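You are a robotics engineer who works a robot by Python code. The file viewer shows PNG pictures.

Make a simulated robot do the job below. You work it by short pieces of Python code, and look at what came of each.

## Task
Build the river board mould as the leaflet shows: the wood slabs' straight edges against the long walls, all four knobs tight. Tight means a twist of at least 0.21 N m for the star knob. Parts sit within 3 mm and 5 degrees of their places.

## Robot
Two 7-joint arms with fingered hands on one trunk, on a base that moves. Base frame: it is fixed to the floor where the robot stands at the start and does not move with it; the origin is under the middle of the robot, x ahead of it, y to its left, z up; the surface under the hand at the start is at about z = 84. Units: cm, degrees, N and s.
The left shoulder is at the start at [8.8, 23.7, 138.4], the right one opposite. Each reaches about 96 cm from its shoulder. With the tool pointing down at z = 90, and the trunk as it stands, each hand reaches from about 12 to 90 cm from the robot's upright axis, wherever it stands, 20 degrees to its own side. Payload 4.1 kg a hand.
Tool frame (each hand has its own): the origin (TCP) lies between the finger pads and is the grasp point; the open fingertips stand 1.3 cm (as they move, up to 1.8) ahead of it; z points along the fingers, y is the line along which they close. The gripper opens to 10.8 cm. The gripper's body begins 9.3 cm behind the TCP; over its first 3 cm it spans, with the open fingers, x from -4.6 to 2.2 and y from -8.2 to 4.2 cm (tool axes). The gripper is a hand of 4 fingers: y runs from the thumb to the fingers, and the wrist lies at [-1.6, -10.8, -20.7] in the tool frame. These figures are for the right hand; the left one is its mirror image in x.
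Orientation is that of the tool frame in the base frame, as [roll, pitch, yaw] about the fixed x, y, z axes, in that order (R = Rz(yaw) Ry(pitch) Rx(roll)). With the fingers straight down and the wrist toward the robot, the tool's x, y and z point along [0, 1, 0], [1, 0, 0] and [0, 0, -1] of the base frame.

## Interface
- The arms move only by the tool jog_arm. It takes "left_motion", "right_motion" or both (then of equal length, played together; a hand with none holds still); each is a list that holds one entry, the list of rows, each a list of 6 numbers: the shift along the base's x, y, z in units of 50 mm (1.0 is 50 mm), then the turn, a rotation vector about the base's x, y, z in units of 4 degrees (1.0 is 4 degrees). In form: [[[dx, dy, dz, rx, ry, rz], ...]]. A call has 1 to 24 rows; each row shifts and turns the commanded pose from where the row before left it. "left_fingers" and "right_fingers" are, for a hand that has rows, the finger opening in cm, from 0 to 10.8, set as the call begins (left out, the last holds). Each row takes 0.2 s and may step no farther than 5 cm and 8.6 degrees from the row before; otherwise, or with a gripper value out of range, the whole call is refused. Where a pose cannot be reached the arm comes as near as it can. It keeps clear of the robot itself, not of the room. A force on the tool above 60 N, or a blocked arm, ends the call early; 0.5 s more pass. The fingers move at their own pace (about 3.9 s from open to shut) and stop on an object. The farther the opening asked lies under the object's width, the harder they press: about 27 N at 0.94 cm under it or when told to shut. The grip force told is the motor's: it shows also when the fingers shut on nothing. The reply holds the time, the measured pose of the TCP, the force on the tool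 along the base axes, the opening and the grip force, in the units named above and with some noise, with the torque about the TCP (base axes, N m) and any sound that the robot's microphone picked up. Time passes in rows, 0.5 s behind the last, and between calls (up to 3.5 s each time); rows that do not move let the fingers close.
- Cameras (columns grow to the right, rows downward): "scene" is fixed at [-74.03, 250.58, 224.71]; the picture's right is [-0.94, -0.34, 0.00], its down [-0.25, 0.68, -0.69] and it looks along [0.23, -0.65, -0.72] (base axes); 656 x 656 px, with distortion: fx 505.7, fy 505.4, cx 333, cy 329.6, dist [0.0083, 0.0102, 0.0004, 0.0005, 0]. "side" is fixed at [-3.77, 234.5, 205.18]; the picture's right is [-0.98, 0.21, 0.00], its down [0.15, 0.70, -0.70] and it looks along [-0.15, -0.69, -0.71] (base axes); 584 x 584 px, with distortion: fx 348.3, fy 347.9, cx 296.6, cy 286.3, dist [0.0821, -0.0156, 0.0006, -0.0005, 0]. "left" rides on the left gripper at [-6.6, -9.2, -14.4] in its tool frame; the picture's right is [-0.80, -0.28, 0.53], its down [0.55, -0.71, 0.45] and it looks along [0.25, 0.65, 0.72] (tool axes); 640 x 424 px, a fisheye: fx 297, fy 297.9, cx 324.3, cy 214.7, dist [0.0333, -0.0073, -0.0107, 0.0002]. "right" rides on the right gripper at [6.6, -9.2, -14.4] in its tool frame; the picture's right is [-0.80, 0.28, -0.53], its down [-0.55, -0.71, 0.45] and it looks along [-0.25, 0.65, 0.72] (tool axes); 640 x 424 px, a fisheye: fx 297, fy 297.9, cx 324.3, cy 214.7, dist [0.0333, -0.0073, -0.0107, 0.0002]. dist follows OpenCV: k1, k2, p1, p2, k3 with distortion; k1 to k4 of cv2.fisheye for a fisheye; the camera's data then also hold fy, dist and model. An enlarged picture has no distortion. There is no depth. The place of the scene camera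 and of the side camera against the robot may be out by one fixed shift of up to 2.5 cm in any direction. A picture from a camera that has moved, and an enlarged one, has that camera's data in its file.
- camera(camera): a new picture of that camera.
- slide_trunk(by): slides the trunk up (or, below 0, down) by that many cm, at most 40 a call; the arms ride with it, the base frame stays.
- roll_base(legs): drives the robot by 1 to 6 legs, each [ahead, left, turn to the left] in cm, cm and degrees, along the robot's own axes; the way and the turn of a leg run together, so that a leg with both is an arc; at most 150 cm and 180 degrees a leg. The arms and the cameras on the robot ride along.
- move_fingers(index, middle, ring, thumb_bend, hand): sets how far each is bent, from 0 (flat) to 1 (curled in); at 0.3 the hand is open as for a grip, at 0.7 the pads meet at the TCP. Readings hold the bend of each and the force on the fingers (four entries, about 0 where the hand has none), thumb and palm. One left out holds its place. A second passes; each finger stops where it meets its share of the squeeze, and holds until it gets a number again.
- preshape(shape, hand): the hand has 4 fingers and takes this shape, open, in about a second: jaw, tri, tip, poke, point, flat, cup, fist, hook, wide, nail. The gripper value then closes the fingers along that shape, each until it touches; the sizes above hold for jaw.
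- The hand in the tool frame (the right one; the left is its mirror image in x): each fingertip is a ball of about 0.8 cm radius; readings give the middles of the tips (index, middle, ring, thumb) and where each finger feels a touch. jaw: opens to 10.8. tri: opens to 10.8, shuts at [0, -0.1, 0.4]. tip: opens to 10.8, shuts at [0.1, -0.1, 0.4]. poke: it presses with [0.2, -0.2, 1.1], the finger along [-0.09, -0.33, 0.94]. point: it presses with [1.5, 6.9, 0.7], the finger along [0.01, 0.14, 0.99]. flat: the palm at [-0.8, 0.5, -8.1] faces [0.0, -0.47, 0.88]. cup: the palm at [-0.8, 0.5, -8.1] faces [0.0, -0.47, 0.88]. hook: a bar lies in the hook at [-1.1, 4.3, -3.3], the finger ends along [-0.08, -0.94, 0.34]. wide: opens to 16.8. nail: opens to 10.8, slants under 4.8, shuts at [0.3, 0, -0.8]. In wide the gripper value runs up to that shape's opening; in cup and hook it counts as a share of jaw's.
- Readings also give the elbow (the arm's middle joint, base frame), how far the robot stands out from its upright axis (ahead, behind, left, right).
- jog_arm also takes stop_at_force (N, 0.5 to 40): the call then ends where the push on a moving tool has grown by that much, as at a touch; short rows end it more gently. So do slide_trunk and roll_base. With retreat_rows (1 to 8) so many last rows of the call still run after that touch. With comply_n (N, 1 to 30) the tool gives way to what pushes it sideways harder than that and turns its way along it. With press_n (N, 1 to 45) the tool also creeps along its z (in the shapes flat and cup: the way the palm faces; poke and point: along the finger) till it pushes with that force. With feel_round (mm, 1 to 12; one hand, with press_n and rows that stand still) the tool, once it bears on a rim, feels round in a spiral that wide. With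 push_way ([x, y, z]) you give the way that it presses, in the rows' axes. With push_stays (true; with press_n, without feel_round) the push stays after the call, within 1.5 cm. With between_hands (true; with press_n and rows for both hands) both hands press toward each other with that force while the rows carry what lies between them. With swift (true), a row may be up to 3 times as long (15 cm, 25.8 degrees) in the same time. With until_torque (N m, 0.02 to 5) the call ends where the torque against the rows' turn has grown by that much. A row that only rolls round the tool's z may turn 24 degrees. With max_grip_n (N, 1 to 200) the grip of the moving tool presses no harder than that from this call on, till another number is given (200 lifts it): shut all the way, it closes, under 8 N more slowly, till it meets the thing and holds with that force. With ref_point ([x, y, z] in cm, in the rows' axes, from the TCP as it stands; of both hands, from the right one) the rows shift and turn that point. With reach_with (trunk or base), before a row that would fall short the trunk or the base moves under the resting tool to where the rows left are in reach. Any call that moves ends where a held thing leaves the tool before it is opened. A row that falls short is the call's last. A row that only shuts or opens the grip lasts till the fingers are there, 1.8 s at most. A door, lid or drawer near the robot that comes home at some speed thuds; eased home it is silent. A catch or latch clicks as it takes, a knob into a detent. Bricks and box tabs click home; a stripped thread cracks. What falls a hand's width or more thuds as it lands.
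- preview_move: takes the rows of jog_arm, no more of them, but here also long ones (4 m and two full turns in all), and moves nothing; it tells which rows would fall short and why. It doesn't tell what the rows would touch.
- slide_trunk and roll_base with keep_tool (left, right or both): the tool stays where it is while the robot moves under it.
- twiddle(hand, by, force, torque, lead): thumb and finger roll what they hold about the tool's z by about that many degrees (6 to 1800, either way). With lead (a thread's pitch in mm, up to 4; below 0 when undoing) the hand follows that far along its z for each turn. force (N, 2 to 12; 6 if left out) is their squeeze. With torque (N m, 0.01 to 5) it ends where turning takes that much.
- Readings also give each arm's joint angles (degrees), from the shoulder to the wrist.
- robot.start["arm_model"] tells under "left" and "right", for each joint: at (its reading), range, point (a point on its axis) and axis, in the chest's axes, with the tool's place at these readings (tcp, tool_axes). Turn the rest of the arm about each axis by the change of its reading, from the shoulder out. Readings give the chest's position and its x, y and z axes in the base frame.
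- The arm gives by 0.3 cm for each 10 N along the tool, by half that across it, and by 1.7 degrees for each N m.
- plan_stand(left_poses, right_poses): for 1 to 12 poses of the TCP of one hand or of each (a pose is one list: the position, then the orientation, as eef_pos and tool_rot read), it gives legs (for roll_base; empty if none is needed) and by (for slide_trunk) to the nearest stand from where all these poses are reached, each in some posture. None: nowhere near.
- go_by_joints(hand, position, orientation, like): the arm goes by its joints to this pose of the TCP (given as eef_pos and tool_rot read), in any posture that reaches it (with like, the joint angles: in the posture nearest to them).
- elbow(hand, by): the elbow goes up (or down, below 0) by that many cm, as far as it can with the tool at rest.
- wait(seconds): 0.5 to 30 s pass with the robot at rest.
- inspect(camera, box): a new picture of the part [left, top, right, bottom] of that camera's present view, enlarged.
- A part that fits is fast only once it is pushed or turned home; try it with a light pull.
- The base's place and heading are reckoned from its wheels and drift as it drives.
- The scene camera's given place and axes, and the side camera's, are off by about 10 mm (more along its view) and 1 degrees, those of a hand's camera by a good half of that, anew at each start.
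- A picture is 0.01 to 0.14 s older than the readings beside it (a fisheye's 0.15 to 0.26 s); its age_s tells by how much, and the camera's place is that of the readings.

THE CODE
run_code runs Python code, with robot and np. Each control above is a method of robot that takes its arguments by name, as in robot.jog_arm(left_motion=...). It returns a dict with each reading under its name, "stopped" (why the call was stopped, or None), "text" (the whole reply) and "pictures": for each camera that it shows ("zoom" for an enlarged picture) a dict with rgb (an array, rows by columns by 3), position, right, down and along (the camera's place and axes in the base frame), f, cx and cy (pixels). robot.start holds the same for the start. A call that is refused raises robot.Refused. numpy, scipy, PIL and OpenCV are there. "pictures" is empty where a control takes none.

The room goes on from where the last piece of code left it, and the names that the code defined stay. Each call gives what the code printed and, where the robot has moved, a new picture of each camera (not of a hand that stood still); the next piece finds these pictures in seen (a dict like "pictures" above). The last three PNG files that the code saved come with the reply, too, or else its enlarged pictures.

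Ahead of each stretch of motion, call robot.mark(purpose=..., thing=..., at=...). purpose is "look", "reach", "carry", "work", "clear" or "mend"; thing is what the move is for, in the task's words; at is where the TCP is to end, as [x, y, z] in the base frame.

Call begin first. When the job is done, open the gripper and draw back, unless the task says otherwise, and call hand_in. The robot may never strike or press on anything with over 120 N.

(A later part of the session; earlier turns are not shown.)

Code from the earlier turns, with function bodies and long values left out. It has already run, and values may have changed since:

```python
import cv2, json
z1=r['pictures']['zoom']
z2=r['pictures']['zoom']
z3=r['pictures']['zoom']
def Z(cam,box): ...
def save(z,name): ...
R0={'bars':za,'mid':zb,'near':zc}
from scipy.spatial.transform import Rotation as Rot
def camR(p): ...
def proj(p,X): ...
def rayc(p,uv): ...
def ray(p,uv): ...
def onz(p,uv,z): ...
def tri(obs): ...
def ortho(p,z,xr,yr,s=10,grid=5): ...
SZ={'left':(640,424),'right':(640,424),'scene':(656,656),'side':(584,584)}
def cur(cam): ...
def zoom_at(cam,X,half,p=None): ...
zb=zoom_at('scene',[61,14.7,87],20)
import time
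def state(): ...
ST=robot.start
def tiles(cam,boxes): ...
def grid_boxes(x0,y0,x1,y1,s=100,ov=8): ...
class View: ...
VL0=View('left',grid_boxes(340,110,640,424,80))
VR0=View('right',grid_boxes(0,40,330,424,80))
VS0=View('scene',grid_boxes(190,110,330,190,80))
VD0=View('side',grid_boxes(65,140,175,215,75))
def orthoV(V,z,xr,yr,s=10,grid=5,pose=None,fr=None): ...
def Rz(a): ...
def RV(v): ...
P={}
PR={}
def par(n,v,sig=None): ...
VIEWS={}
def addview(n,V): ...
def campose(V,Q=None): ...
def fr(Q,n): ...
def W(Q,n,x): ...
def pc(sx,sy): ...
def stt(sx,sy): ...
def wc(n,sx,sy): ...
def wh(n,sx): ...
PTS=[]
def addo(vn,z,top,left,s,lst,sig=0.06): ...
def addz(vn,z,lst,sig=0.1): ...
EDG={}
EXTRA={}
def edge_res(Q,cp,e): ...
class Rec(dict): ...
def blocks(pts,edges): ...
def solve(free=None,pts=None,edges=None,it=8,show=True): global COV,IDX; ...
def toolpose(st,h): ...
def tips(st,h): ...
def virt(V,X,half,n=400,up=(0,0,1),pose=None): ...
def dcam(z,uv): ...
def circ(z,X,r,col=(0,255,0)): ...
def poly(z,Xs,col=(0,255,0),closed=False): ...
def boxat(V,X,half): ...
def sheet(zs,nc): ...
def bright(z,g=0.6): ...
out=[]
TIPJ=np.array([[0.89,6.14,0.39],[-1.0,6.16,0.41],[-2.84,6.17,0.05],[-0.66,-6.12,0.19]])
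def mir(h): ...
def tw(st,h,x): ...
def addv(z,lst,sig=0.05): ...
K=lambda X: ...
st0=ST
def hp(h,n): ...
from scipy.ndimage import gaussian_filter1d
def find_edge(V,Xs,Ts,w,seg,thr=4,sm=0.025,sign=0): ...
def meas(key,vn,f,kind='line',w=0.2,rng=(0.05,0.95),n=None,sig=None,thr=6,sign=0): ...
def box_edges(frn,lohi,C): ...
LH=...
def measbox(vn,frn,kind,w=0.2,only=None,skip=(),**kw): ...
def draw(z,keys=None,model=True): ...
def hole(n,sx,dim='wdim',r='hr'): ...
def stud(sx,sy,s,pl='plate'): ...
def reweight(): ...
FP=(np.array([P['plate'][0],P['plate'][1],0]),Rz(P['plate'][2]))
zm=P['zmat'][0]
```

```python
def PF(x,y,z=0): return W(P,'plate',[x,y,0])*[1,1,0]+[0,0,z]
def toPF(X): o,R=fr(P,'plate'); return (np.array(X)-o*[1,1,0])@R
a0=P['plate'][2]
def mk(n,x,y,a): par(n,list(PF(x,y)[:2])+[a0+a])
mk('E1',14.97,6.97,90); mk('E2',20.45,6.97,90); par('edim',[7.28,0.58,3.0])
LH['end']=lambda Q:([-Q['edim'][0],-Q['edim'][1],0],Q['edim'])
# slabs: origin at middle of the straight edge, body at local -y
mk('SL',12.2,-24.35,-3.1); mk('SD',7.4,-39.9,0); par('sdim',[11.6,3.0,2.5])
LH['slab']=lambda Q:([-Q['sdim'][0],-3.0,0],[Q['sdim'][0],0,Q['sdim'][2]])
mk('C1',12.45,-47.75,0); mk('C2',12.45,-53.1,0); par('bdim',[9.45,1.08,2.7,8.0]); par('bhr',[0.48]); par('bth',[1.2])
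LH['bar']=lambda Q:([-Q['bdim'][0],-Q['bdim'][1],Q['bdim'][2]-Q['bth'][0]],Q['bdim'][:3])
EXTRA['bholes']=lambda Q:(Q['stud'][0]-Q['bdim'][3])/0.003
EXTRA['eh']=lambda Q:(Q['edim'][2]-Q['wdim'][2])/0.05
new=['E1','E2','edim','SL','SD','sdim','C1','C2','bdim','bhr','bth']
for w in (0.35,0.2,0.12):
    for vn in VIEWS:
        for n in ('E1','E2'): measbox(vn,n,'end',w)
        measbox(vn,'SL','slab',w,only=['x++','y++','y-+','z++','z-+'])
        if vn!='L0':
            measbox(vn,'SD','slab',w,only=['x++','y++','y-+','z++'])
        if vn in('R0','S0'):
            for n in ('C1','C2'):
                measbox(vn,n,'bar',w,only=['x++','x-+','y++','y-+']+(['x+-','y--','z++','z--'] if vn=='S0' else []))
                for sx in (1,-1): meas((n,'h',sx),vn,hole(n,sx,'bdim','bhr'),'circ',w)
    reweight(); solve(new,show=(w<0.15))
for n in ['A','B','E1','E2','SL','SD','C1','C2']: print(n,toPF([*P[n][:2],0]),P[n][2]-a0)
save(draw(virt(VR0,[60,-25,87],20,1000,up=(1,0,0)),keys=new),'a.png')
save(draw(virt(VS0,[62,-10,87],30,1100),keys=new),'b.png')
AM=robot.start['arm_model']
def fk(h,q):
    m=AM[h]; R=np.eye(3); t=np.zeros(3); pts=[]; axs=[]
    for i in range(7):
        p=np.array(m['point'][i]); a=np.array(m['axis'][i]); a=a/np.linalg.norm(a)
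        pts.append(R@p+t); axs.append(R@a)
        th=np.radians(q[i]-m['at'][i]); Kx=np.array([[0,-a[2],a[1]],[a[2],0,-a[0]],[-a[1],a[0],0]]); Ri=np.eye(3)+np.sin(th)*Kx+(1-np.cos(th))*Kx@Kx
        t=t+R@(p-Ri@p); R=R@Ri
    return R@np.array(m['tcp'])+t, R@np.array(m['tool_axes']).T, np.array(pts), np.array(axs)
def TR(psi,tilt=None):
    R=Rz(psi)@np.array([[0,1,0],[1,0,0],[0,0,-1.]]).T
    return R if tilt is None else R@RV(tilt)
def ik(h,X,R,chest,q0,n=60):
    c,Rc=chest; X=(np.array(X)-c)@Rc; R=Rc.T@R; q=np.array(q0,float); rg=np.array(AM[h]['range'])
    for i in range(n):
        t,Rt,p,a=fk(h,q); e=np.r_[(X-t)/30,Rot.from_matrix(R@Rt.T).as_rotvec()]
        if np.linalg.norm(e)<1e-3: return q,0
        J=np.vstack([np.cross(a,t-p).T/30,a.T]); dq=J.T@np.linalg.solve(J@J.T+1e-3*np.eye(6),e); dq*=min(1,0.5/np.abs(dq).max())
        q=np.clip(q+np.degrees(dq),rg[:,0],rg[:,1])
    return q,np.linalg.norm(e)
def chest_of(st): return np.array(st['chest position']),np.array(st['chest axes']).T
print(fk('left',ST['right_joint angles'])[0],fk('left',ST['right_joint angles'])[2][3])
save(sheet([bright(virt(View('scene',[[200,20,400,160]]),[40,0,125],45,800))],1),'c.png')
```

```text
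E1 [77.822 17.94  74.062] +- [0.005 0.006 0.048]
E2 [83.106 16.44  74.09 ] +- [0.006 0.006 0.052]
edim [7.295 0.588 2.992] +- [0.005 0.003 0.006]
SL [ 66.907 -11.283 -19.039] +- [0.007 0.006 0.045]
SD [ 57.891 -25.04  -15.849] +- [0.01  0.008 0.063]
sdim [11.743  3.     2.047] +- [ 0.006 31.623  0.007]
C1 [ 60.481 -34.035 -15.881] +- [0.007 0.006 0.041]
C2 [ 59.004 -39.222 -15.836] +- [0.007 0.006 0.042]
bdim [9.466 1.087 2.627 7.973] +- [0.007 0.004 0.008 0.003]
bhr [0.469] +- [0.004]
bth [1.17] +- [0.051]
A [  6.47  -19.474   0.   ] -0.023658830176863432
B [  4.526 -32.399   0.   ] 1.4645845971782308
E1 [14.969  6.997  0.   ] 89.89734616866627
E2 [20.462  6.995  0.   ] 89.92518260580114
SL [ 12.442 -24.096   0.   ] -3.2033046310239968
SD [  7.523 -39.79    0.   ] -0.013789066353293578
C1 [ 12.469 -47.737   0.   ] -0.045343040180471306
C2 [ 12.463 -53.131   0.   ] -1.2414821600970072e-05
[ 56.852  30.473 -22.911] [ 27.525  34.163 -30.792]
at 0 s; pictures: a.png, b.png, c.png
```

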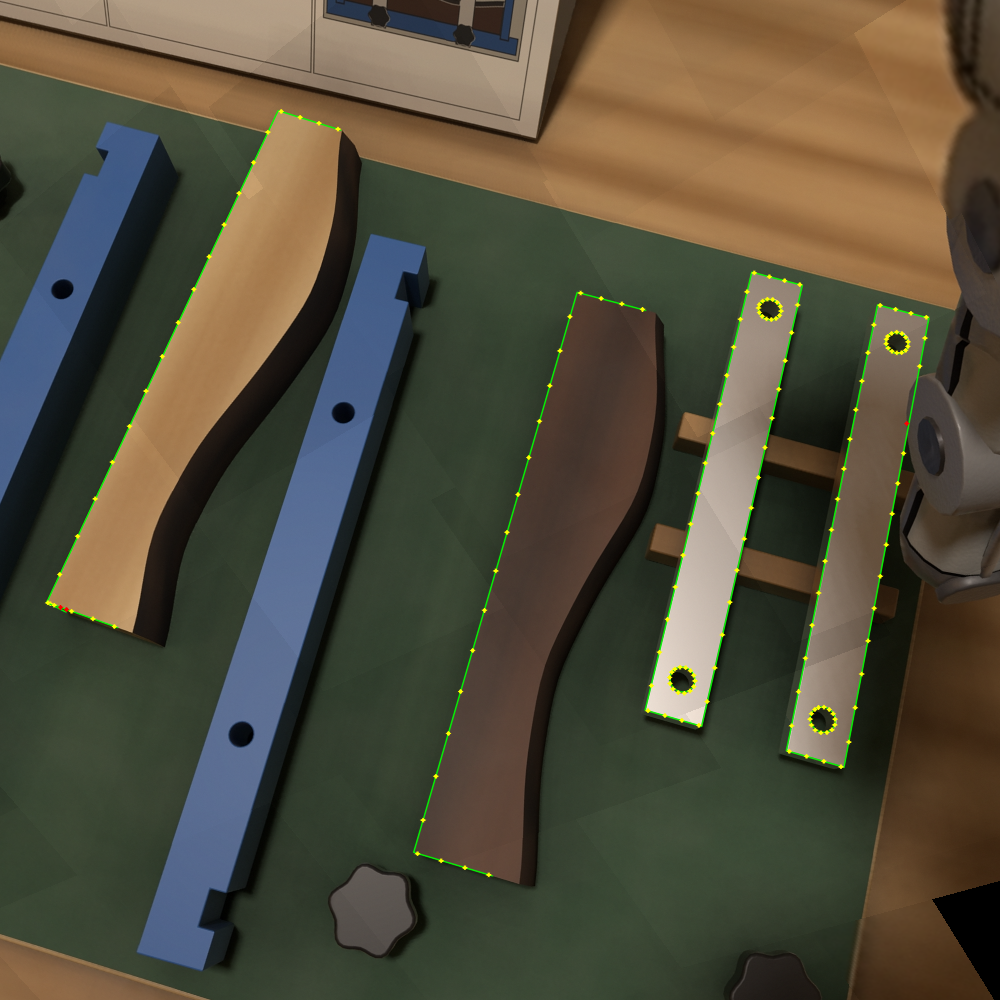

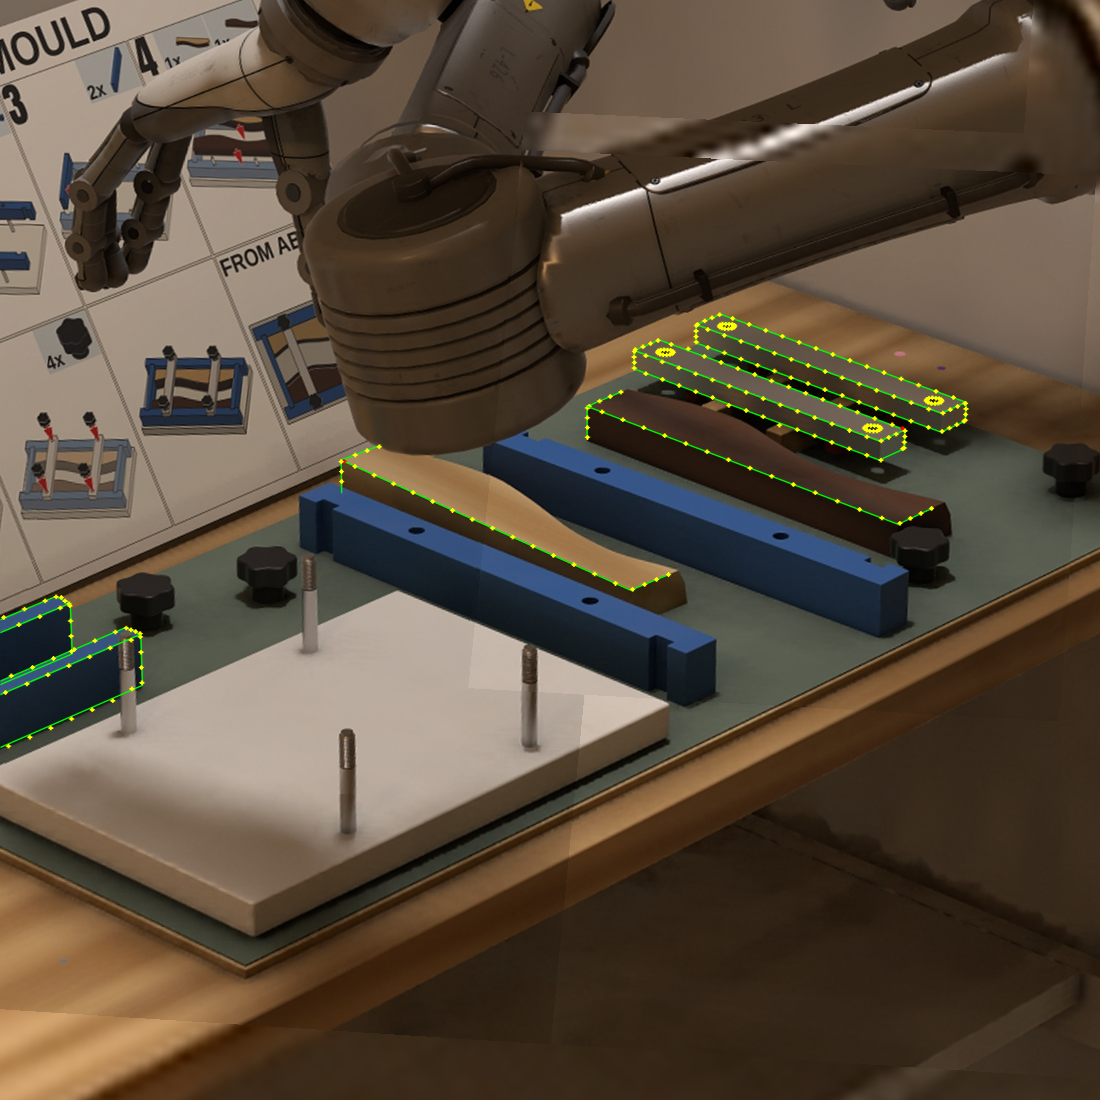

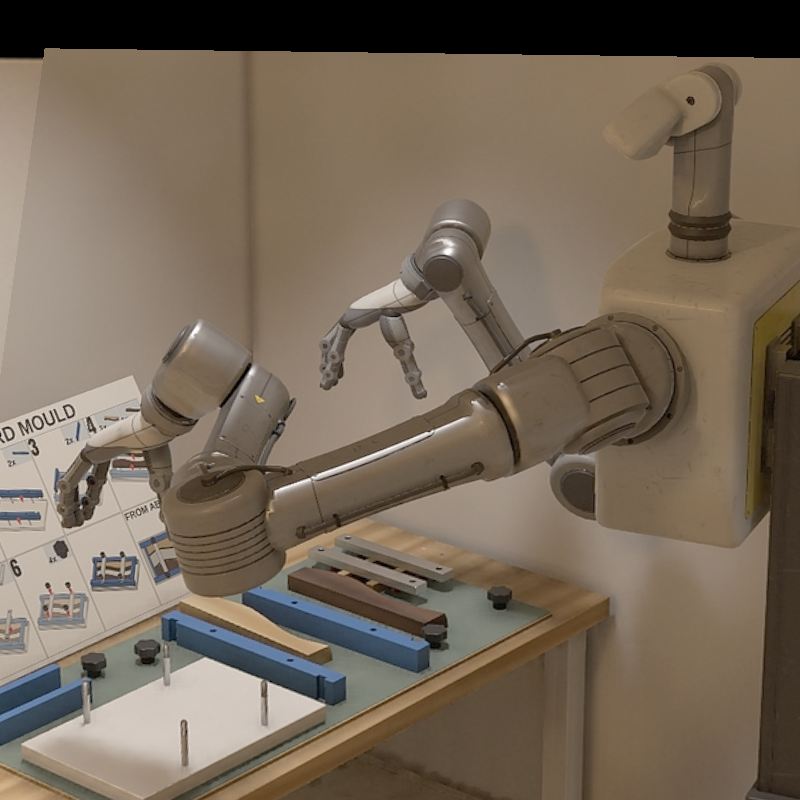

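```python
rng=np.random.default_rng(0)
def sols(h,X,R,chest,n=10):
    rg=np.array(AM[h]['range']); out=[]
    seeds=[[50,60,-55,110,40,-80,70],[30,20,0,110,15,-100,15],[60,40,-40,70,30,-70,0],[60,40,-40,70,30,-70,-90],[60,40,-40,70,30,-70,130],[40,10,-10,90,0,-90,-90],[40,10,-10,90,0,-90,100],[70,80,-80,90,70,-60,70]]
    for q0 in seeds[:n]:
        q,e=ik(h,X,R,chest,q0,40)
        if e==0:
            p=fk(h,q)[2]@chest[1].T+chest[0]; out.append((q,toPF(p[3]),min((q-rg[:,0]).min(),(rg[:,1]-q).min())))
    return out
poses=[('right','A',6.5,-19.5,87,90),('right','near',-8,0,89,0),('right','B',4.5,-32.4,87,90),('right','far',8,0,89,0),('right','farup',8,0,97,0),('right','SL',12.4,-26,86,87),
('right','SD-',7.5,-42,86,-90),('right','C2-',12.5,-53,87,-90),('right','barL-',0,6.5,92,-90),('right','K4',-5.4,-53.3,87,-20),('right','K3',-6.4,-39,87,0),
('left','E2',20.5,8,87,0),('left','eL',0,12.5,89,-90),('left','eR',0,-12.5,89,-90),('left','SD',7.5,-42,86,-90),('left','near',-5,0,88,0),('left','C2',12.5,-53,87,-90),('left','K2',17,-12.3,87,-30),('left','B',4.5,-32.4,87,-90)]
for bx,by,bh,cz in [(-55,-31.5,15.8,137.5),(-50,-18,0,137.5),(-48,-22,0,132)]:
    ch=(PF(bx,by,cz),Rz(a0+bh)); print('--- base',bx,by,bh,cz)
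    for h,n,x,y,z,psi in poses:
        s=sols(h,PF(x,y,z),TR(a0+psi),ch)
        if s:
            b=max(s,key=lambda t:t[2]); print(h,n,len(s),'elbow y %.0f..%.0f'%(min(t[1][1] for t in s),max(t[1][1] for t in s)),'best',b[0].round(),b[1].round(),round(b[2]))
        else: print(h,n,'NONE')
```

```text
--- base -55 -31.5 15.8 137.5
right A 8 elbow y -58..-37 best [ 45.  32. -63.  85.  70. -47. -24.] [-10. -58. 116.] 55
right near 5 elbow y -35..-34 best [ 65.  -1. -99.  78.  32. -87. 123.] [-12. -34. 120.] 22
right B 8 elbow y -69..-42 best [ 27.  40. -42.  97.  68. -59. -35.] [-18. -68. 112.] 47
right far 7 elbow y -32..-28 best [ 69.  -2. -97.  51.  39. -67. 106.] [-12. -32. 122.] 21
right farup 7 elbow y -35..-28 best [ 76.   4. -93.  66.  42. -75. 107.] [ -9. -34. 127.] 27
right SL 8 elbow y -60..-40 best [ 45.  35. -59.  76.  80. -47. -37.] [-10. -60. 117.] 58
right SD- 2 elbow y -60..-39 best [  26.  -11.    6.   67.  -46. -105.  107.] [-26. -39. 105.] 10
right C2- 6 elbow y -66..-45 best [  29.   -1.   12.   66.  -41. -100.   99.] [-22. -45. 105.] 15
right barL- NONE
right K4 8 elbow y -82..-39 best [-15.   3.  -7. 119. -21. -76.  39.] [-48. -56. 100.] 25
right K3 8 elbow y -74..-39 best [ -3.  25. -42. 119. -16. -82.  63.] [-38. -67. 102.] 25
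left E2 8 elbow y -1..7 best [  67.   21. -101.   37.   80.  -20.   31.] [-21.   7. 124.] 35
left eL 7 elbow y 6..20 best [ 57.  42. -68.  57. 117. -70. -95.] [-29.  20. 125.] 45
left eR 7 elbow y -10..14 best [ 66.  34. -88.  83. 111. -43. -62.] [-23.  14. 127.] 53
left SD NONE
left near 8 elbow y -18..24 best [ 14.  29. -40. 107.  12. -66.  35.] [-48.  12. 105.] 37
left C2 NONE
left K2 8 elbow y -11..5 best [ 63.  18. -85.  56.  65. -29.  15.] [-21.   5. 121.] 41
left B 6 elbow y -18..-3 best [ 71.   6. -90.  59. 111. -41. -57.] [-18.  -3. 124.] 29
--- base -50 -18 0 137.5
right A 8 elbow y -56..-30 best [ 47.  32. -68.  91.  76. -49. -34.] [-13. -56. 116.] 53
right near 7 elbow y -35..-26 best [  60.    1. -103.   97.   21.  -93.  121.] [-11. -34. 117.] 22
right B 8 elbow y -64..-36 best [ 30.  39. -46.  97.  76. -63. -48.] [-22. -62. 113.] 47
right far 7 elbow y -34..-24 best [ 67.   2. -99.  75.  29. -73. 109.] [ -9. -33. 121.] 25
right farup 7 elbow y -35..-24 best [ 74.   6. -95.  86.  35. -79. 109.] [ -6. -35. 126.] 29
right SL 8 elbow y -56..-34 best [ 62.  36. -88.  78. 106. -34. -51.] [ -9. -56. 125.] 58
right SD- 5 elbow y -57..-33 best [  22.  -12.   -2.   72.  -46. -100.   97.] [-27. -33. 104.] 11
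right C2- 6 elbow y -62..-39 best [ 29.  -2.   6.  66. -40. -94.  91.] [-22. -39. 105.] 21
right barL- NONE
right K4 8 elbow y -76..-29 best [-12.   8.  -4. 118.  -8. -72.  24.] [-49. -47. 100.] 26
right K3 8 elbow y -71..-27 best [-14.   4. -20. 121. -10. -72.  16.] [-50. -43. 100.] 23
left E2 8 elbow y -2..28 best [ 40.  43. -65.  82.  23. -49.  65.] [-18.  27. 117.] 62
left eL 7 elbow y 26..37 best [ 52.  69. -84. 102. 115. -36. -71.] [-21.  37. 132.] 42
left eR 8 elbow y -7..26 best [ 29.  33. -50. 107.  63. -66. -33.] [-22.  23. 110.] 37
left SD 5 elbow y -11..-6 best [ 65.  -3. -82.  51.  87. -38. -32.] [-10.  -6. 120.] 20
left near 8 elbow y -9..33 best [-11.   3. -23. 120. -14. -74.  19.] [-48.   6.  99.] 24
left C2 NONE
left K2 8 elbow y -9..20 best [ 53.  33. -84.  84.  28. -40.  58.] [-12.  20. 119.] 56
left B 8 elbow y -11..7 best [ 69.  16. -99.  81.  79. -25. -10.] [ -6.   6. 125.] 39
--- base -48 -22 0 132
right A 8 elbow y -59..-30 best [ 38.  23. -50.  98.  62. -69. -30.] [-15. -56. 105.] 46
right near 6 elbow y -35..-28 best [  67.   -4. -100.   99.   29.  -99.  124.] [ -8. -34. 115.] 16
right B 7 elbow y -69..-54 best [ 31.  38. -44. 108.  71. -69. -37.] [-20. -66. 107.] 36
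right far 5 elbow y -35..-31 best [ 73.  -1. -97.  79.  34. -78. 110.] [ -6. -34. 119.] 22
right farup 6 elbow y -36..-27 best [ 80.   3. -92.  88.  41. -84. 110.] [ -4. -35. 124.] 26
right SL 8 elbow y -61..-35 best [ 48.  33. -61.  90.  78. -55. -35.] [-11. -61. 112.] 54
right SD- 2 elbow y -61..-35 best [  21.  -15.   -6.   81.  -49. -109.   94.] [-26. -35.  98.] 6
right C2- 3 elbow y -66..-41 best [  58.   46.  -85.   97.   54. -101.  158.] [-10. -66. 120.] 14
right barL- NONE
right K4 8 elbow y -80..-32 best [-12.   6.  -9. 129. -12. -83.  25.] [-47. -49.  94.] 15
right K3 8 elbow y -73..-30 best [-13.   3. -28. 130. -16. -83.  20.] [-47. -46.  94.] 14
left E2 8 elbow y -6..29 best [ 39.  52. -61.  94.  28. -52.  63.] [-18.  28. 115.] 50
left eL 8 elbow y 17..36 best [ 52.  78. -80. 108. 119. -41. -73.] [-23.  36. 130.] 36
left eR 7 elbow y 11..27 best [ 27.  40. -44. 118.  67. -70. -30.] [-22.  23. 106.] 26
left SD 8 elbow y -16..-1 best [ 73.  11. -94.  77.  83. -31. -11.] [ -3.  -2. 121.] 34
left near 8 elbow y -13..33 best [-11.   6. -19. 131.  -8. -84.  16.] [-46.   5.  94.] 13
left C2 NONE
left K2 8 elbow y -13..21 best [ 32.  28. -46.  96.  28. -63.  26.] [-18.  16. 104.] 48
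left B 8 elbow y -15..9 best [ 66.  26. -90.  97.  69. -35.  -4.] [ -4.   9. 119.] 47
at 0 s; pictures: none, as the robot has not moved
```

```python
poses=[('right','A',6.5,-19.5,87,90),('right','near',-8,0,89,0),('right','nearup',-8,0,97,0),('right','B',4.5,-32.4,87,90),('right','far',8,0,89,0),('right','SL',12.4,-26,86,87),
('right','SD+',7.5,-42,86,90),('right','SDpl',-2.5,0,88,180),('right','C2-',12.5,-53,87,-90),('right','C1+',12.5,-47.7,87,90),('right','barL+',0,6.5,91,90),('right','barR-',0,-6.5,91,-90),('right','K4',-5.4,-53.3,87,0),('right','kNR',-8,-6.5,93,30),('right','kNL',-8,6.5,93,30),
('left','E2',20.5,8,87,0),('left','eL',0,12.5,89,-90),('left','eR',0,-12.5,89,-90),('left','K2',17,-12.3,87,-30),('left','kFL',8,6.5,93,-20)]
for bx,by,bh,cz in [(-52,-11,0,137.5)]:
    ch=(PF(bx,by,cz),Rz(a0+bh)); print('--- base',bx,by,bh,cz)
    for h,n,x,y,z,psi in poses:
        s=sols(h,PF(x,y,z),TR(a0+psi),ch)
        if s:
            b=max(s,key=lambda t:t[2]); print(h,n,len(s),'elbow y %.0f..%.0f'%(min(t[1][1] for t in s),max(t[1][1] for t in s)),'best',b[0].round(),b[1].round(),round(b[2]))
        else: print(h,n,'NONE')
# leaflet corners and bench edge
def cp(V): C,R=campose(V); p=dict(V.p); p.update(position=C,right=R[:,0],down=R[:,1],along=R[:,2]); return p
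def cz_(V,z): C,R=campose(V); p=dict(z); p.update(position=C,right=R[:,0],down=R[:,1],along=R[:,2]); return p
X,e=tri([(cz_(VL0,z1),(406,137)),(cz_(VR0,z2),(625,360)),(cz_(VS0,z3),(233,145))]); print('leaflet top right',toPF(X),e)
X,e=tri([(cz_(VL0,z1),(1,434)),(cz_(VS0,z3),(32,233))]); print('leaflet top left',toPF(X),e)
X,e=tri([(cz_(VL0,z1),(86,609)),(cz_(VS0,z3),(139,432))]); print('leaflet bottom left',toPF(X),e)
X,e=tri([(cz_(VR0,R0['mid']),(480,498)),(cz_(VS0,z3),(638,333))]); print('bench corner',toPF(X),e)
print(robot.preview_move(right_motion=[[[1,4,-4,0,0,18]]])['text'])
```

```text
--- base -52 -11 0 137.5
right A 8 elbow y -52..-27 best [ 44.  37. -62.  89.  82. -53. -45.] [-17. -52. 117.] 55
right near 8 elbow y -35..-18 best [ 18.  -0. -68.  97. -19. -92.  71.] [-33. -31. 101.] 23
right nearup 8 elbow y -35..-18 best [  65.   13.  -98.  116.   25. -100.  121.] [ -9. -34. 122.] 15
right B 8 elbow y -59..-33 best [ 34.  47. -50.  92.  88. -60. -58.] [-23. -59. 117.] 52
right far 8 elbow y -34..-18 best [ 65.  12. -98.  83.  26. -72. 107.] [-10. -33. 121.] 35
right SL 8 elbow y -51..-31 best [ 45.  35. -55.  73.  90. -57. -59.] [-16. -51. 117.] 58
right SD+ 8 elbow y -61..-40 best [ 34.  47. -42.  77.  95. -68. -75.] [-23. -59. 117.] 47
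right SDpl 3 elbow y -24..-19 best [  64.   -2.  -74.   53.   96.  -94. -116.] [-12. -24. 121.] 21
right C2- 6 elbow y -56..-36 best [ 54.  47. -87.  78.  50. -85. 144.] [-15. -56. 124.] 28
right C1+ 8 elbow y -57..-45 best [ 51.  48. -63.  53. 118. -66. -93.] [-16. -57. 124.] 46
right barL+ 8 elbow y -35..-18 best [ 68.  16. -93.  87.  69. -33.  -1.] [ -8. -35. 124.] 39
right barR- NONE
right K4 8 elbow y -71..-30 best [ 24.  80. -82. 110.  -9. -33. 103.] [-36. -71. 130.] 34
right kNR 8 elbow y -47..-18 best [ 18.  15. -62. 118.  -1. -83.  42.] [-31. -41. 102.] 26
right kNL 8 elbow y -34..-18 best [  64.   11. -101.  106.   17.  -75.   96.] [-10. -33. 120.] 34
left E2 8 elbow y 2..30 best [ 47.  37. -73.  77.  23. -50.  72.] [-16.  29. 118.] 60
left eL 7 elbow y 29..41 best [ 25.  50. -41. 103.  83. -65. -54.] [-28.  40. 116.] 41
left eR 8 elbow y -2..27 best [ 34.  24. -52.  99.  60. -65. -30.] [-21.  24. 109.] 45
left K2 8 elbow y -3..20 best [ 63.  25. -96.  74.  31. -35.  68.] [-10.  20. 122.] 48
left kFL 8 elbow y -1..39 best [ 20.  31. -37. 108.  21. -70.  29.] [-29.  30. 107.] 36
leaflet top right [ 42.295 -35.386 110.732] [0.17, 0.12, 0.17]
leaflet top left [ 41.754   6.287 110.676] [0.09, 0.09]
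leaflet bottom left [26.82   5.862 84.499] [0.06, 0.06]
bench corner [-13.293 -66.836  84.112] [0.09, 0.09]
every row is in reach
right fingertips at the last pose, as now bent (base frame): [[63.6, -4.5, 93.7], [65.5, -5.0, 93.7], [67.2, -5.5, 94.1], [61.4, -16.6, 93.9]]
at 0 s; pictures: scene, side
```

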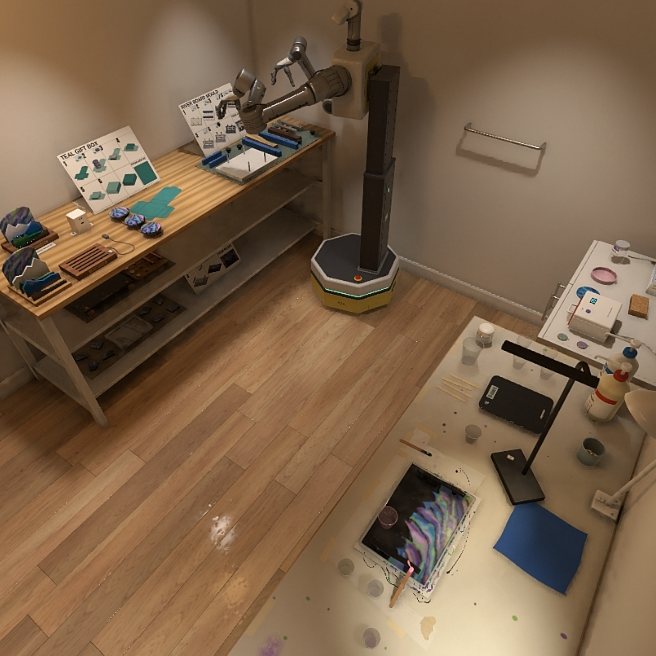

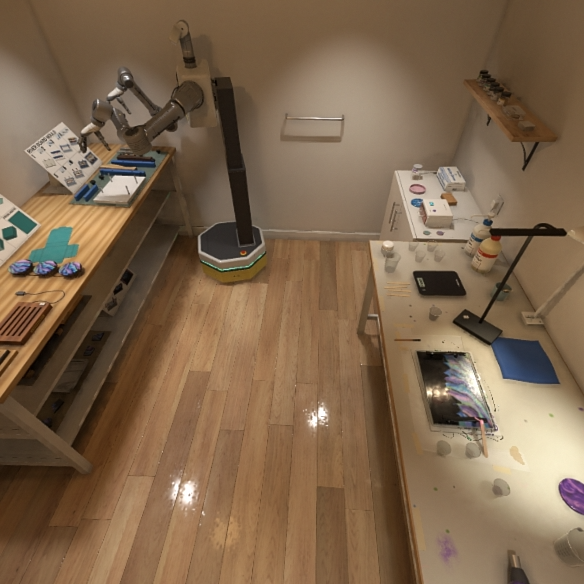

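```python
def show(r,hands=('left','right')):
    global ST
    if 'left_eef_pos' in r: ST=r
    print('t',r.get('t'),'stopped',r['stopped'])
    for h in hands:
        t,R=toolpose(r,h); Rp=fr(P,'plate')[1]; psi=np.degrees(np.arctan2((Rp.T@R)[1,1],(Rp.T@R)[0,1]))
        print(h,'PF',toPF(t),'psi %.2f'%psi,'z',Rp.T@R[:,2],'F',Rp.T@np.array(r[h+'_contact_force']),'T',Rp.T@np.array(r[h+'_wrist_torque']),'open',r[h+'_opening'],'grip',r[h+'_grasp_force'])
        print('   ff',r[h+'_finger forces'],'tips',r[h+'_fingertips'],'\n   q',r[h+'_joint angles'],'elbow',toPF(r[h+'_elbow']).round())
    known=set(robot.start.keys())
    for k in r:
        if k not in known: print('  *',k,r[k])
    for l in r['text'].split('\n'):
        if l.split(':')[0] not in r: print('  >',l)
    return r
bx,by,bh=ST['robot x, y, heading']
d=(PF(-52,-11)-[bx,by,0])@Rz(bh); th=a0-bh
leg=Rz(-th/2)@d/np.sinc(np.radians(th)/2/np.pi)
print(leg,th)
robot.mark(purpose='reach',thing='long wall',at=[float(v) for v in PF(5.5,-41.5,114)])
r=show(robot.roll_base(legs=[[float(leg[0]),float(leg[1]),float(th)]]))
print(r['robot x, y, heading'],toPF([*r['robot x, y, heading'][:2],0]),r['chest position'],r['chest axes'])
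```

```text
[ 5.547 20.185  0.   ] -16.03566684577005
t 2.2 stopped None
left PF [ 11.302   9.106 113.57 ] psi -0.26 z [-0.002  0.    -1.   ] F [-0.523 -0.356 -0.6  ] T [-0.008  0.029 -0.01 ] open 10.75 grip 0.1
   ff [0.0, 0.0, 0.1, 0.0, 0.0, 0.1] tips [[-0.86, 6.17, 0.38], [1.03, 6.16, 0.38], [2.87, 6.21, 0.08], [0.65, -6.12, 0.16]] 
   q [53.9, 58.4, -56.8, 123.9, 41.2, -82.7, 73.7] elbow [-18.  39. 129.]
right PF [  5.269 -41.781 114.08 ] psi -0.26 z [-0.002  0.    -1.   ] F [ 0.576 -0.564  0.   ] T [-0.015  0.017 -0.04 ] open 10.8 grip 0.0
   ff [0.0, 0.1, 0.1, 0.0, 0.0, 0.1] tips [[0.91, 6.1, 0.4], [-0.97, 6.16, 0.44], [-2.81, 6.12, 0.02], [-0.67, -6.13, 0.22]] 
   q [26.7, 18.1, 0.9, 128.0, 16.4, -115.6, 17.1] elbow [-25. -45. 107.]
[8.33, 18.64, -16.1] [-52.077 -11.293   0.   ] [8.61, 18.86, 137.58] [[0.9607, -0.2775, -0.0041], [0.2775, 0.9607, -0.0006], [0.0041, -0.0006, 1.0]]
at 2 s; pictures: scene, right, left, side
```

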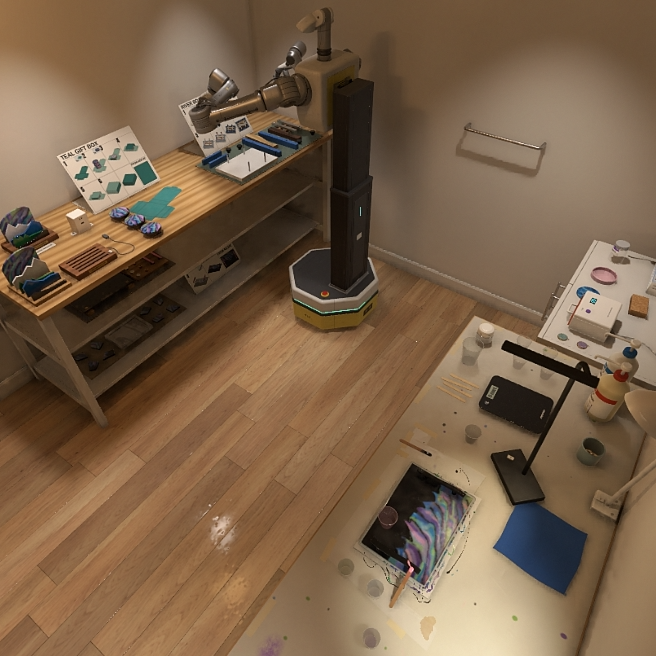

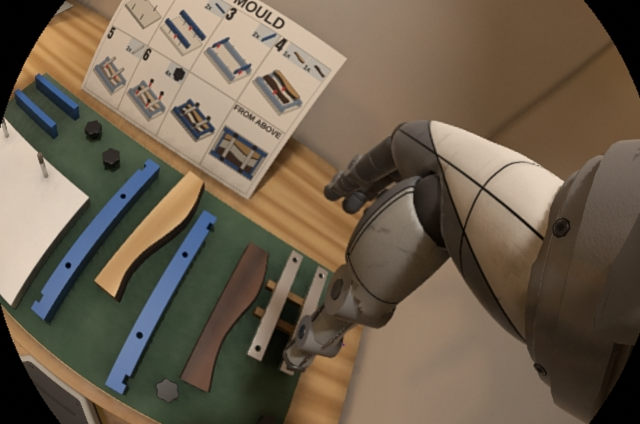

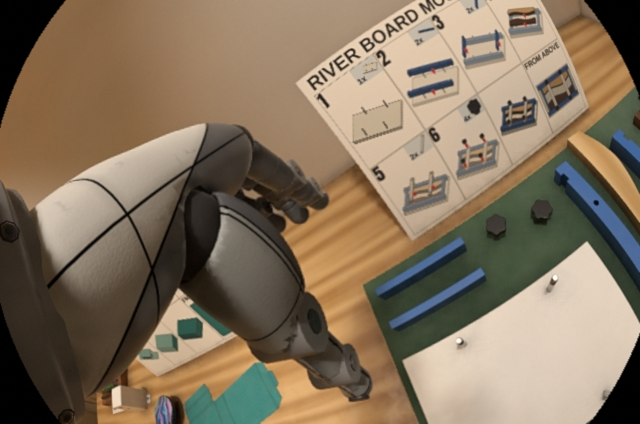

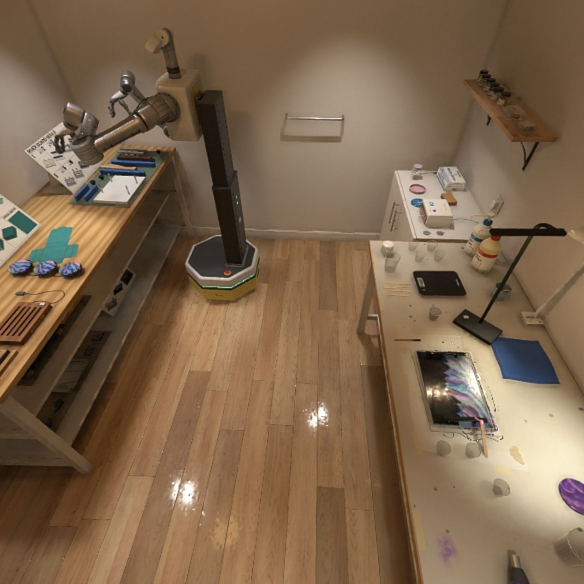

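```python
par('ep0',[0]*6,[0.5,0.5,0.03,0.03,0.03,0.5])
def ep(Q,X): e=Q['ep0']; return RV(e[3:])@X+e[:3]
def campose(V,Q=None):
    Q=P if Q is None else Q
    if not hasattr(V,'R0'):
        U,_,Wt=np.linalg.svd(camR(V.p)); V.R0=U@Wt
    R0=V.R0; d=Q['cam_'+V.cam]; n=getattr(V,'name','')
    if 'v_'+n in Q: d=d+Q['v_'+n]
    C,R=V.p['position']+R0@d[:3], R0@RV(d[3:])
    if n in('L0','R0'): C=ep(Q,C); R=RV(Q['ep0'][3:])@R
    return C,R
print(len(PTS))
for i in range(51,68):
    vn,d,f,sig=PTS[i]; PTS[i]=(vn,d,(lambda Q,f=f:ep(Q,f(Q))),sig)
def cover(cam,Xs,s=80,V=None):
    # tiles that cover the given points
    V=V or View(cam,[]); uv=proj(cp(V),np.array(Xs)); Wd,H=SZ[cam]
    c=(np.array(Xs)-V.p['position'])@V.p['along']
    uv=uv[(uv[:,0]>-25)&(uv[:,0]<Wd+25)&(uv[:,1]>-25)&(uv[:,1]<H+25)&(c>0)]; uv=np.clip(uv,[7,7],[Wd-7,H-7]); boxes=[]
    while len(uv):
        a=uv[np.argmin(uv[:,0]+uv[:,1]*0.3)]; best=None
        for dy in np.linspace(-s+7,-7,7):
            for dx in (-7,-20):
                x0=np.clip(a[0]+dx,0,Wd-s); y0=np.clip(a[1]+dy,0,H-s); m=(uv[:,0]>=x0+6)&(uv[:,0]<=x0+s-6)&(uv[:,1]>=y0+6)&(uv[:,1]<=y0+s-6)
                if best is None or m.sum()>best[0].sum(): best=(m,[x0,y0,x0+s,y0+s])
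        if not best[0].any(): break
        boxes.append(best[1]); uv=uv[~best[0]]
    V.add(boxes); return V
def boxpts(frn,kind,step=2):
    lo,hi=LH[kind](P); out=[]
    for ax in range(3):
        j,k=[i for i in range(3) if i!=ax]
        for a in (lo[j],hi[j]):
            for b in (lo[k],hi[k]):
                for t in np.linspace(lo[ax],hi[ax],int((hi[ax]-lo[ax])/step)+2):
                    x=np.zeros(3); x[ax]=t; x[j]=a; x[k]=b; out.append(x)
    return list(W(P,frn,np.array(out)))
def studpts(pl='plate'): return [x for sx in(1,-1) for sy in(1,-1) for x in stud(sx,sy,1,pl)(P)[:2]]
KIND={'plate':'plate','A':'wall','B':'wall','E1':'end','E2':'end','SL':'slab','SD':'slab','C1':'bar','C2':'bar'}
def pts_of(ns): return [x for n in ns for x in boxpts(n,KIND[n])+(studpts(n) if KIND[n]=='plate' else [])]
def measobj(vn,n,w,**kw):
    k=KIND[n]
    if k=='slab': measbox(vn,n,k,w,only=['x++','y++','y-+','z++','z-+'],**kw)
    else: measbox(vn,n,k,w,**kw)
    if k=='wall':
        for sx in (1,-1): meas((n,'h',sx),vn,hole(n,sx),'circ',min(w,0.3),thr=12)
    if k=='bar':
        for sx in (1,-1): meas((n,'h',sx),vn,hole(n,sx,'bdim','bhr'),'circ',min(w,0.3),thr=12)
    if k=='plate':
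        C,_=campose(VIEWS[vn])
        for sx in (1,-1):
            for sy in (1,-1):
                d=stud(sx,sy,1,n)(P)[1]-C
                if abs(d[2])/np.linalg.norm(d)<0.96:
                    for s in (1,-1): meas(('stud',sx,sy,s),vn,stud(sx,sy,s,n),'cyl',min(w,0.3),rng=(0.66,0.9))
def vedges(vns): return [e for e in EDG.values() if e[0] in vns]
oL=['plate','A','E1','E2','SL']; oR=['plate','A','B','SL','SD','C1','E1']
addview('L1',cover('left',pts_of(oL))); addview('R1',cover('right',pts_of(oR)))
for w in (0.6,0.4,0.25,0.12):
    for n in oL: measobj('L1',n,w)
    for n in oR: measobj('R1',n,w)
    reweight()
    if w>0.3:
        for n in ('v_L1','v_R1'): PR[n]=(np.zeros(6),np.ones(6)*0.5)
        solve(['v_L1','v_R1'],[],vedges(['L1','R1']),show=['v_L1','v_R1'])
for n in ('v_L1','v_R1'): PR[n]=PR['v_L0']
t0=time.time(); solve(); print(time.time()-t0)
for n in P:
    if n.startswith('v_'): print(n,P[n])
save(draw(virt(VIEWS['L1'],PF(8,-5,87),24,1000,up=(1,0,0))),'a.png')
save(draw(virt(VIEWS['R1'],PF(6,-25,87),26,1000,up=(1,0,0))),'b.png')
```

```text
71
v_L1 [-0.295  0.039  0.069 -0.08  -0.046 -0.138] +- [0.024 0.036 0.026 0.045 0.041 0.026]
v_R1 [-0.213 -0.369  0.097  0.135 -0.152 -0.254] +- [0.026 0.034 0.019 0.04  0.037 0.018]
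v_L1 [-0.3    0.026  0.081 -0.099 -0.033 -0.133] +- [0.024 0.035 0.025 0.044 0.04  0.025]
v_R1 [-0.212 -0.393  0.107  0.114 -0.161 -0.266] +- [0.022 0.03  0.015 0.035 0.031 0.016]
cam_left [-0.585  0.083  0.96   0.25  -0.267 -0.483] +- [0.041 0.041 0.067 0.062 0.051 0.042]
cam_right [ 0.345  0.581 -0.943  0.027 -0.13   0.242] +- [0.043 0.043 0.072 0.059 0.045 0.043]
cam_scene [-0.061 -0.197  1.521  1.014  0.202 -0.118] +- [0.36  0.25  0.418 0.028 0.052 0.049]
cam_side [-0.161  0.958  0.938 -0.031  0.334  0.06 ] +- [0.34  0.216 0.339 0.027 0.052 0.055]
zmat [84.983] +- [0.094]
plate [ 61.29   15.002 -16.032] +- [0.055 0.037 0.068]
pdim [ 9.945 14.946  1.974] +- [0.017 0.025 0.025]
stud [7.975 6.486 5.6   0.385] +- [0.013 0.011 0.04  0.003]
A [ 62.138  -5.496 -16.038] +- [0.056 0.034 0.073]
B [ 56.705 -17.372 -14.554] +- [0.058 0.046 0.069]
wdim [14.445  1.192  3.067  6.486] +- [0.023 0.003 0.023 0.01 ]
h1 [ 1.592  5.78  -3.077] +- [0.16  0.53  0.404]
h2 [ 1.618  6.063 -0.862] +- [0.147 0.495 0.441]
h3 [ 0.61  -5.631 -2.194] +- [0.177 0.124 0.393]
hr [0.442] +- [0.002]
E1 [77.596 17.588 73.874] +- [0.065 0.044 0.071]
E2 [82.87  16.069 73.91 ] +- [0.07  0.045 0.076]
edim [7.293 0.587 3.038] +- [0.012 0.003 0.023]
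SL [ 66.598 -11.583 -19.215] +- [0.061 0.038 0.079]
SD [ 57.539 -25.296 -16.052] +- [0.063 0.054 0.076]
sdim [11.734  3.     2.078] +- [ 0.019 31.623  0.023]
C1 [ 60.093 -34.28  -16.062] +- [0.069 0.065 0.068]
C2 [ 58.602 -39.454 -16.036] +- [0.072 0.073 0.075]
bdim [9.456 1.083 2.661 7.977] +- [0.017 0.004 0.028 0.013]
bhr [0.469] +- [0.003]
bth [1.167] +- [0.05]
ep0 [-0.262 -0.007 -0.017  0.016 -0.    -0.236] +- [0.047 0.061 0.023 0.022 0.021 0.03 ]
3.775470495223999
v_L0 [-0.005  0.021  0.024 -0.032 -0.044 -0.007]
v_R0 [ 0.025  0.006 -0.009 -0.004  0.024  0.046]
v_L1 [ 0.003 -0.021 -0.023  0.033  0.043  0.005]
v_R1 [-0.024 -0.005  0.008  0.004 -0.025 -0.045]
at 2 s; pictures: a.png, b.png
```

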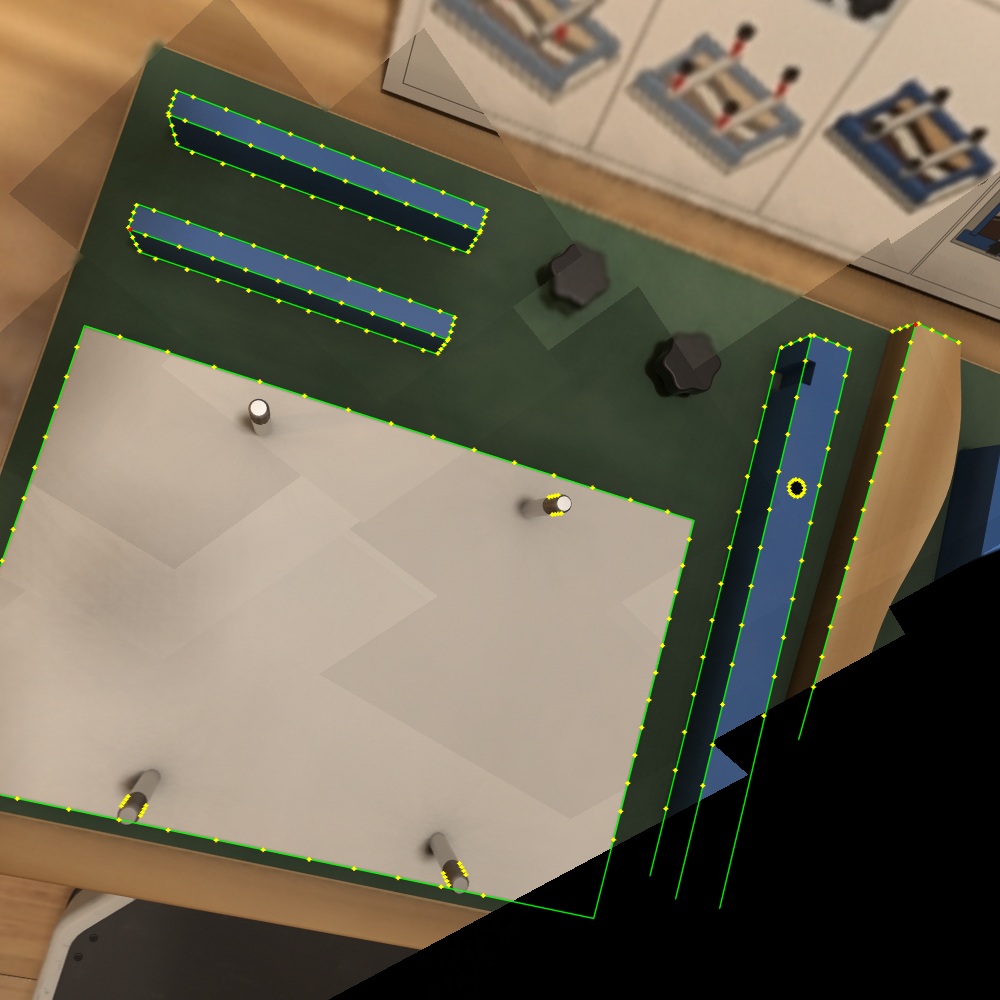

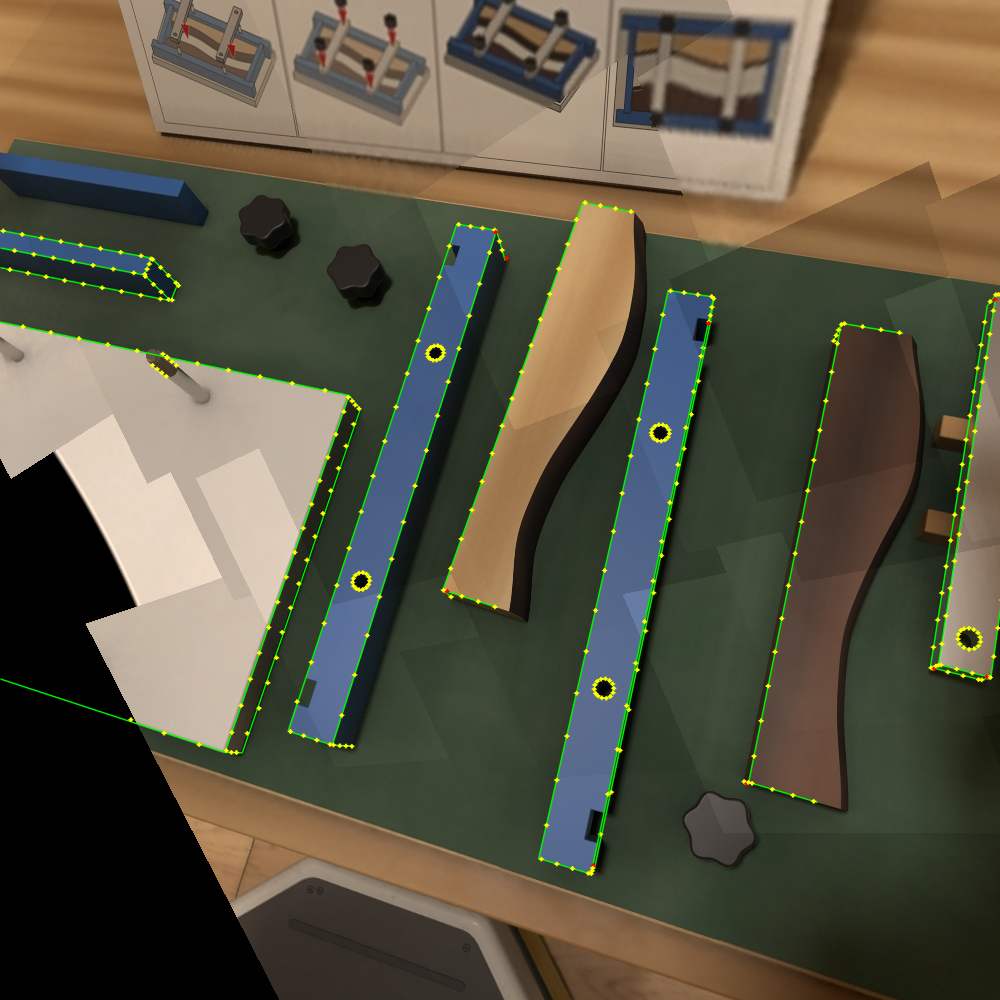

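```python
BFo=np.array([*P['plate'][:2],0]); a0=float(P['plate'][2]); BFR=Rz(a0)
def PF(x,y,z=0): return BFo+BFR@np.array([x,y,z],float)
def toPF(X): return (np.array(X)-BFo)@BFR
def pose(x,y,z,psi,tilt=None): return PF(x,y,z),TR(a0+psi,tilt)
def rv(R): return np.degrees(Rot.from_matrix(R).as_rotvec())
def path(start,wps,vl=4.0,va=7.5,n=None,smooth=1,end_slow=True):
    ps=[start]+list(wps)
    vls=np.broadcast_to(vl,len(wps))
    L=np.array([max(np.linalg.norm(b[0]-a[0])/v,np.linalg.norm(rv(b[1]@a[1].T))/va,1e-6) for a,b,v in zip(ps,ps[1:],vls)]); S=np.r_[0,np.cumsum(L)]
    N=n or int(np.ceil(S[-1]-1e-6))+smooth
    M=N-smooth
    def at(s):
        s=np.clip(s,0,S[-1]); i=min(np.searchsorted(S,s,side='right')-1,len(L)-1); u=(s-S[i])/L[i]; a,b=ps[i],ps[i+1]
        return a[0]+u*(b[0]-a[0]),RV(u*rv(b[1]@a[1].T))@a[1]
    Q=[]
    for k in range(N+1):
        qs=[at((k-d)*S[-1]/M) for d in np.linspace(0,smooth,9)]
        Q.append((np.mean([q[0] for q in qs],0),Rot.from_matrix([q[1] for q in qs]).mean().as_matrix()))
    return [[float(v) for v in np.r_[(b[0]-a[0])/5,rv(b[1]@a[1].T)/4]] for a,b in zip(Q,Q[1:])]
Z6=[0.]*6
def plan(left=None,right=None,hold=0,**kw):
    d={h:w for h,w in (('left',left),('right',right)) if w}
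    n=max(len(path(toolpose(ST,h),w,**kw)) for h,w in d.items()); kw['n']=n
    return {h+'_motion':[path(toolpose(ST,h),w,**kw)+[Z6]*hold] for h,w in d.items()}
def mark(p,thing,X): robot.mark(purpose=p,thing=thing,at=[round(float(v),1) for v in X])
def jog(m,**kw):
    hs=[k.split('_')[0] for k in m]; return show(robot.jog_arm(**m,**kw),hs)
def prev(m):
    print('rows',[len(v[0]) for v in m.values()]); t=robot.preview_move(**m)['text']; print(t); return t.startswith('every row is in reach')
def objPF(n): q=toPF([*P[n][:2],0]); return q[0],q[1],P[n][2]-a0
x,y,a=objPF('A'); print(x,y,a)
pre=pose(x-0.3,y,92,a+90)
m=plan(right=[pose(x-0.3,y-3,97,a+72),pre],left=[pose(4,25,108,0)],smooth=2)
if prev(m):
    mark('reach','long wall',pre[0]); r=jog(m,right_fingers=4.0,left_fingers=3.2)
```

```text
6.476167936892582 -19.466510455710676 -0.00612862273914061
rows [15, 15]
every row is in reach
left fingertips at the last pose, as now bent (base frame): [[77.5, 35.3, 107.7], [78.0, 37.1, 107.7], [78.6, 38.8, 108.1], [66.2, 40.2, 107.9]]
right fingertips at the last pose, as now bent (base frame): [[62.5, 0.6, 91.7], [64.3, 0.1, 91.7], [66.1, -0.3, 92.1], [60.7, -11.6, 91.9]]
t 6.3 stopped None
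left PF [  3.858  24.704 108.16 ] psi -0.07 z [-0.002  0.    -1.   ] F [-0.604 -0.07   0.2  ] T [-0.023 -0.028  0.01 ] open 3.12 grip 0.1
   ff [0.1, 0.0, 0.1, 0.1, 0.1, 0.0] tips [[-0.92, 2.27, 0.42], [0.99, 2.33, 0.39], [2.63, 2.35, 0.06], [0.17, -2.42, 0.32]] 
   q [31.5, 81.2, -50.6, 130.5, 37.1, -60.7, 69.5] elbow [-32.  49. 133.]
right PF [  6.076 -19.586  92.16 ] psi 89.93 z [ 0.002 -0.    -1.   ] F [-0.562 -0.578 -0.6  ] T [ 0.015 -0.016 -0.01 ] open 4.05 grip 0.1
   ff [0.0, 0.1, 0.1, 0.0, 0.0, 0.0] tips [[0.94, 2.63, 0.37], [-0.97, 2.61, 0.45], [-2.77, 2.8, 0.0], [-0.15, -2.84, 0.33]] 
   q [28.8, 20.6, -27.0, 96.3, 61.4, -85.3, -47.6] elbow [-23. -45. 107.]
  * left joints allow a turn about the tool's z of [230.0, -100.0]
  * right joints allow a turn about the tool's z of [90.0, -160.0]
at 6 s; pictures: scene, right, left, side
```

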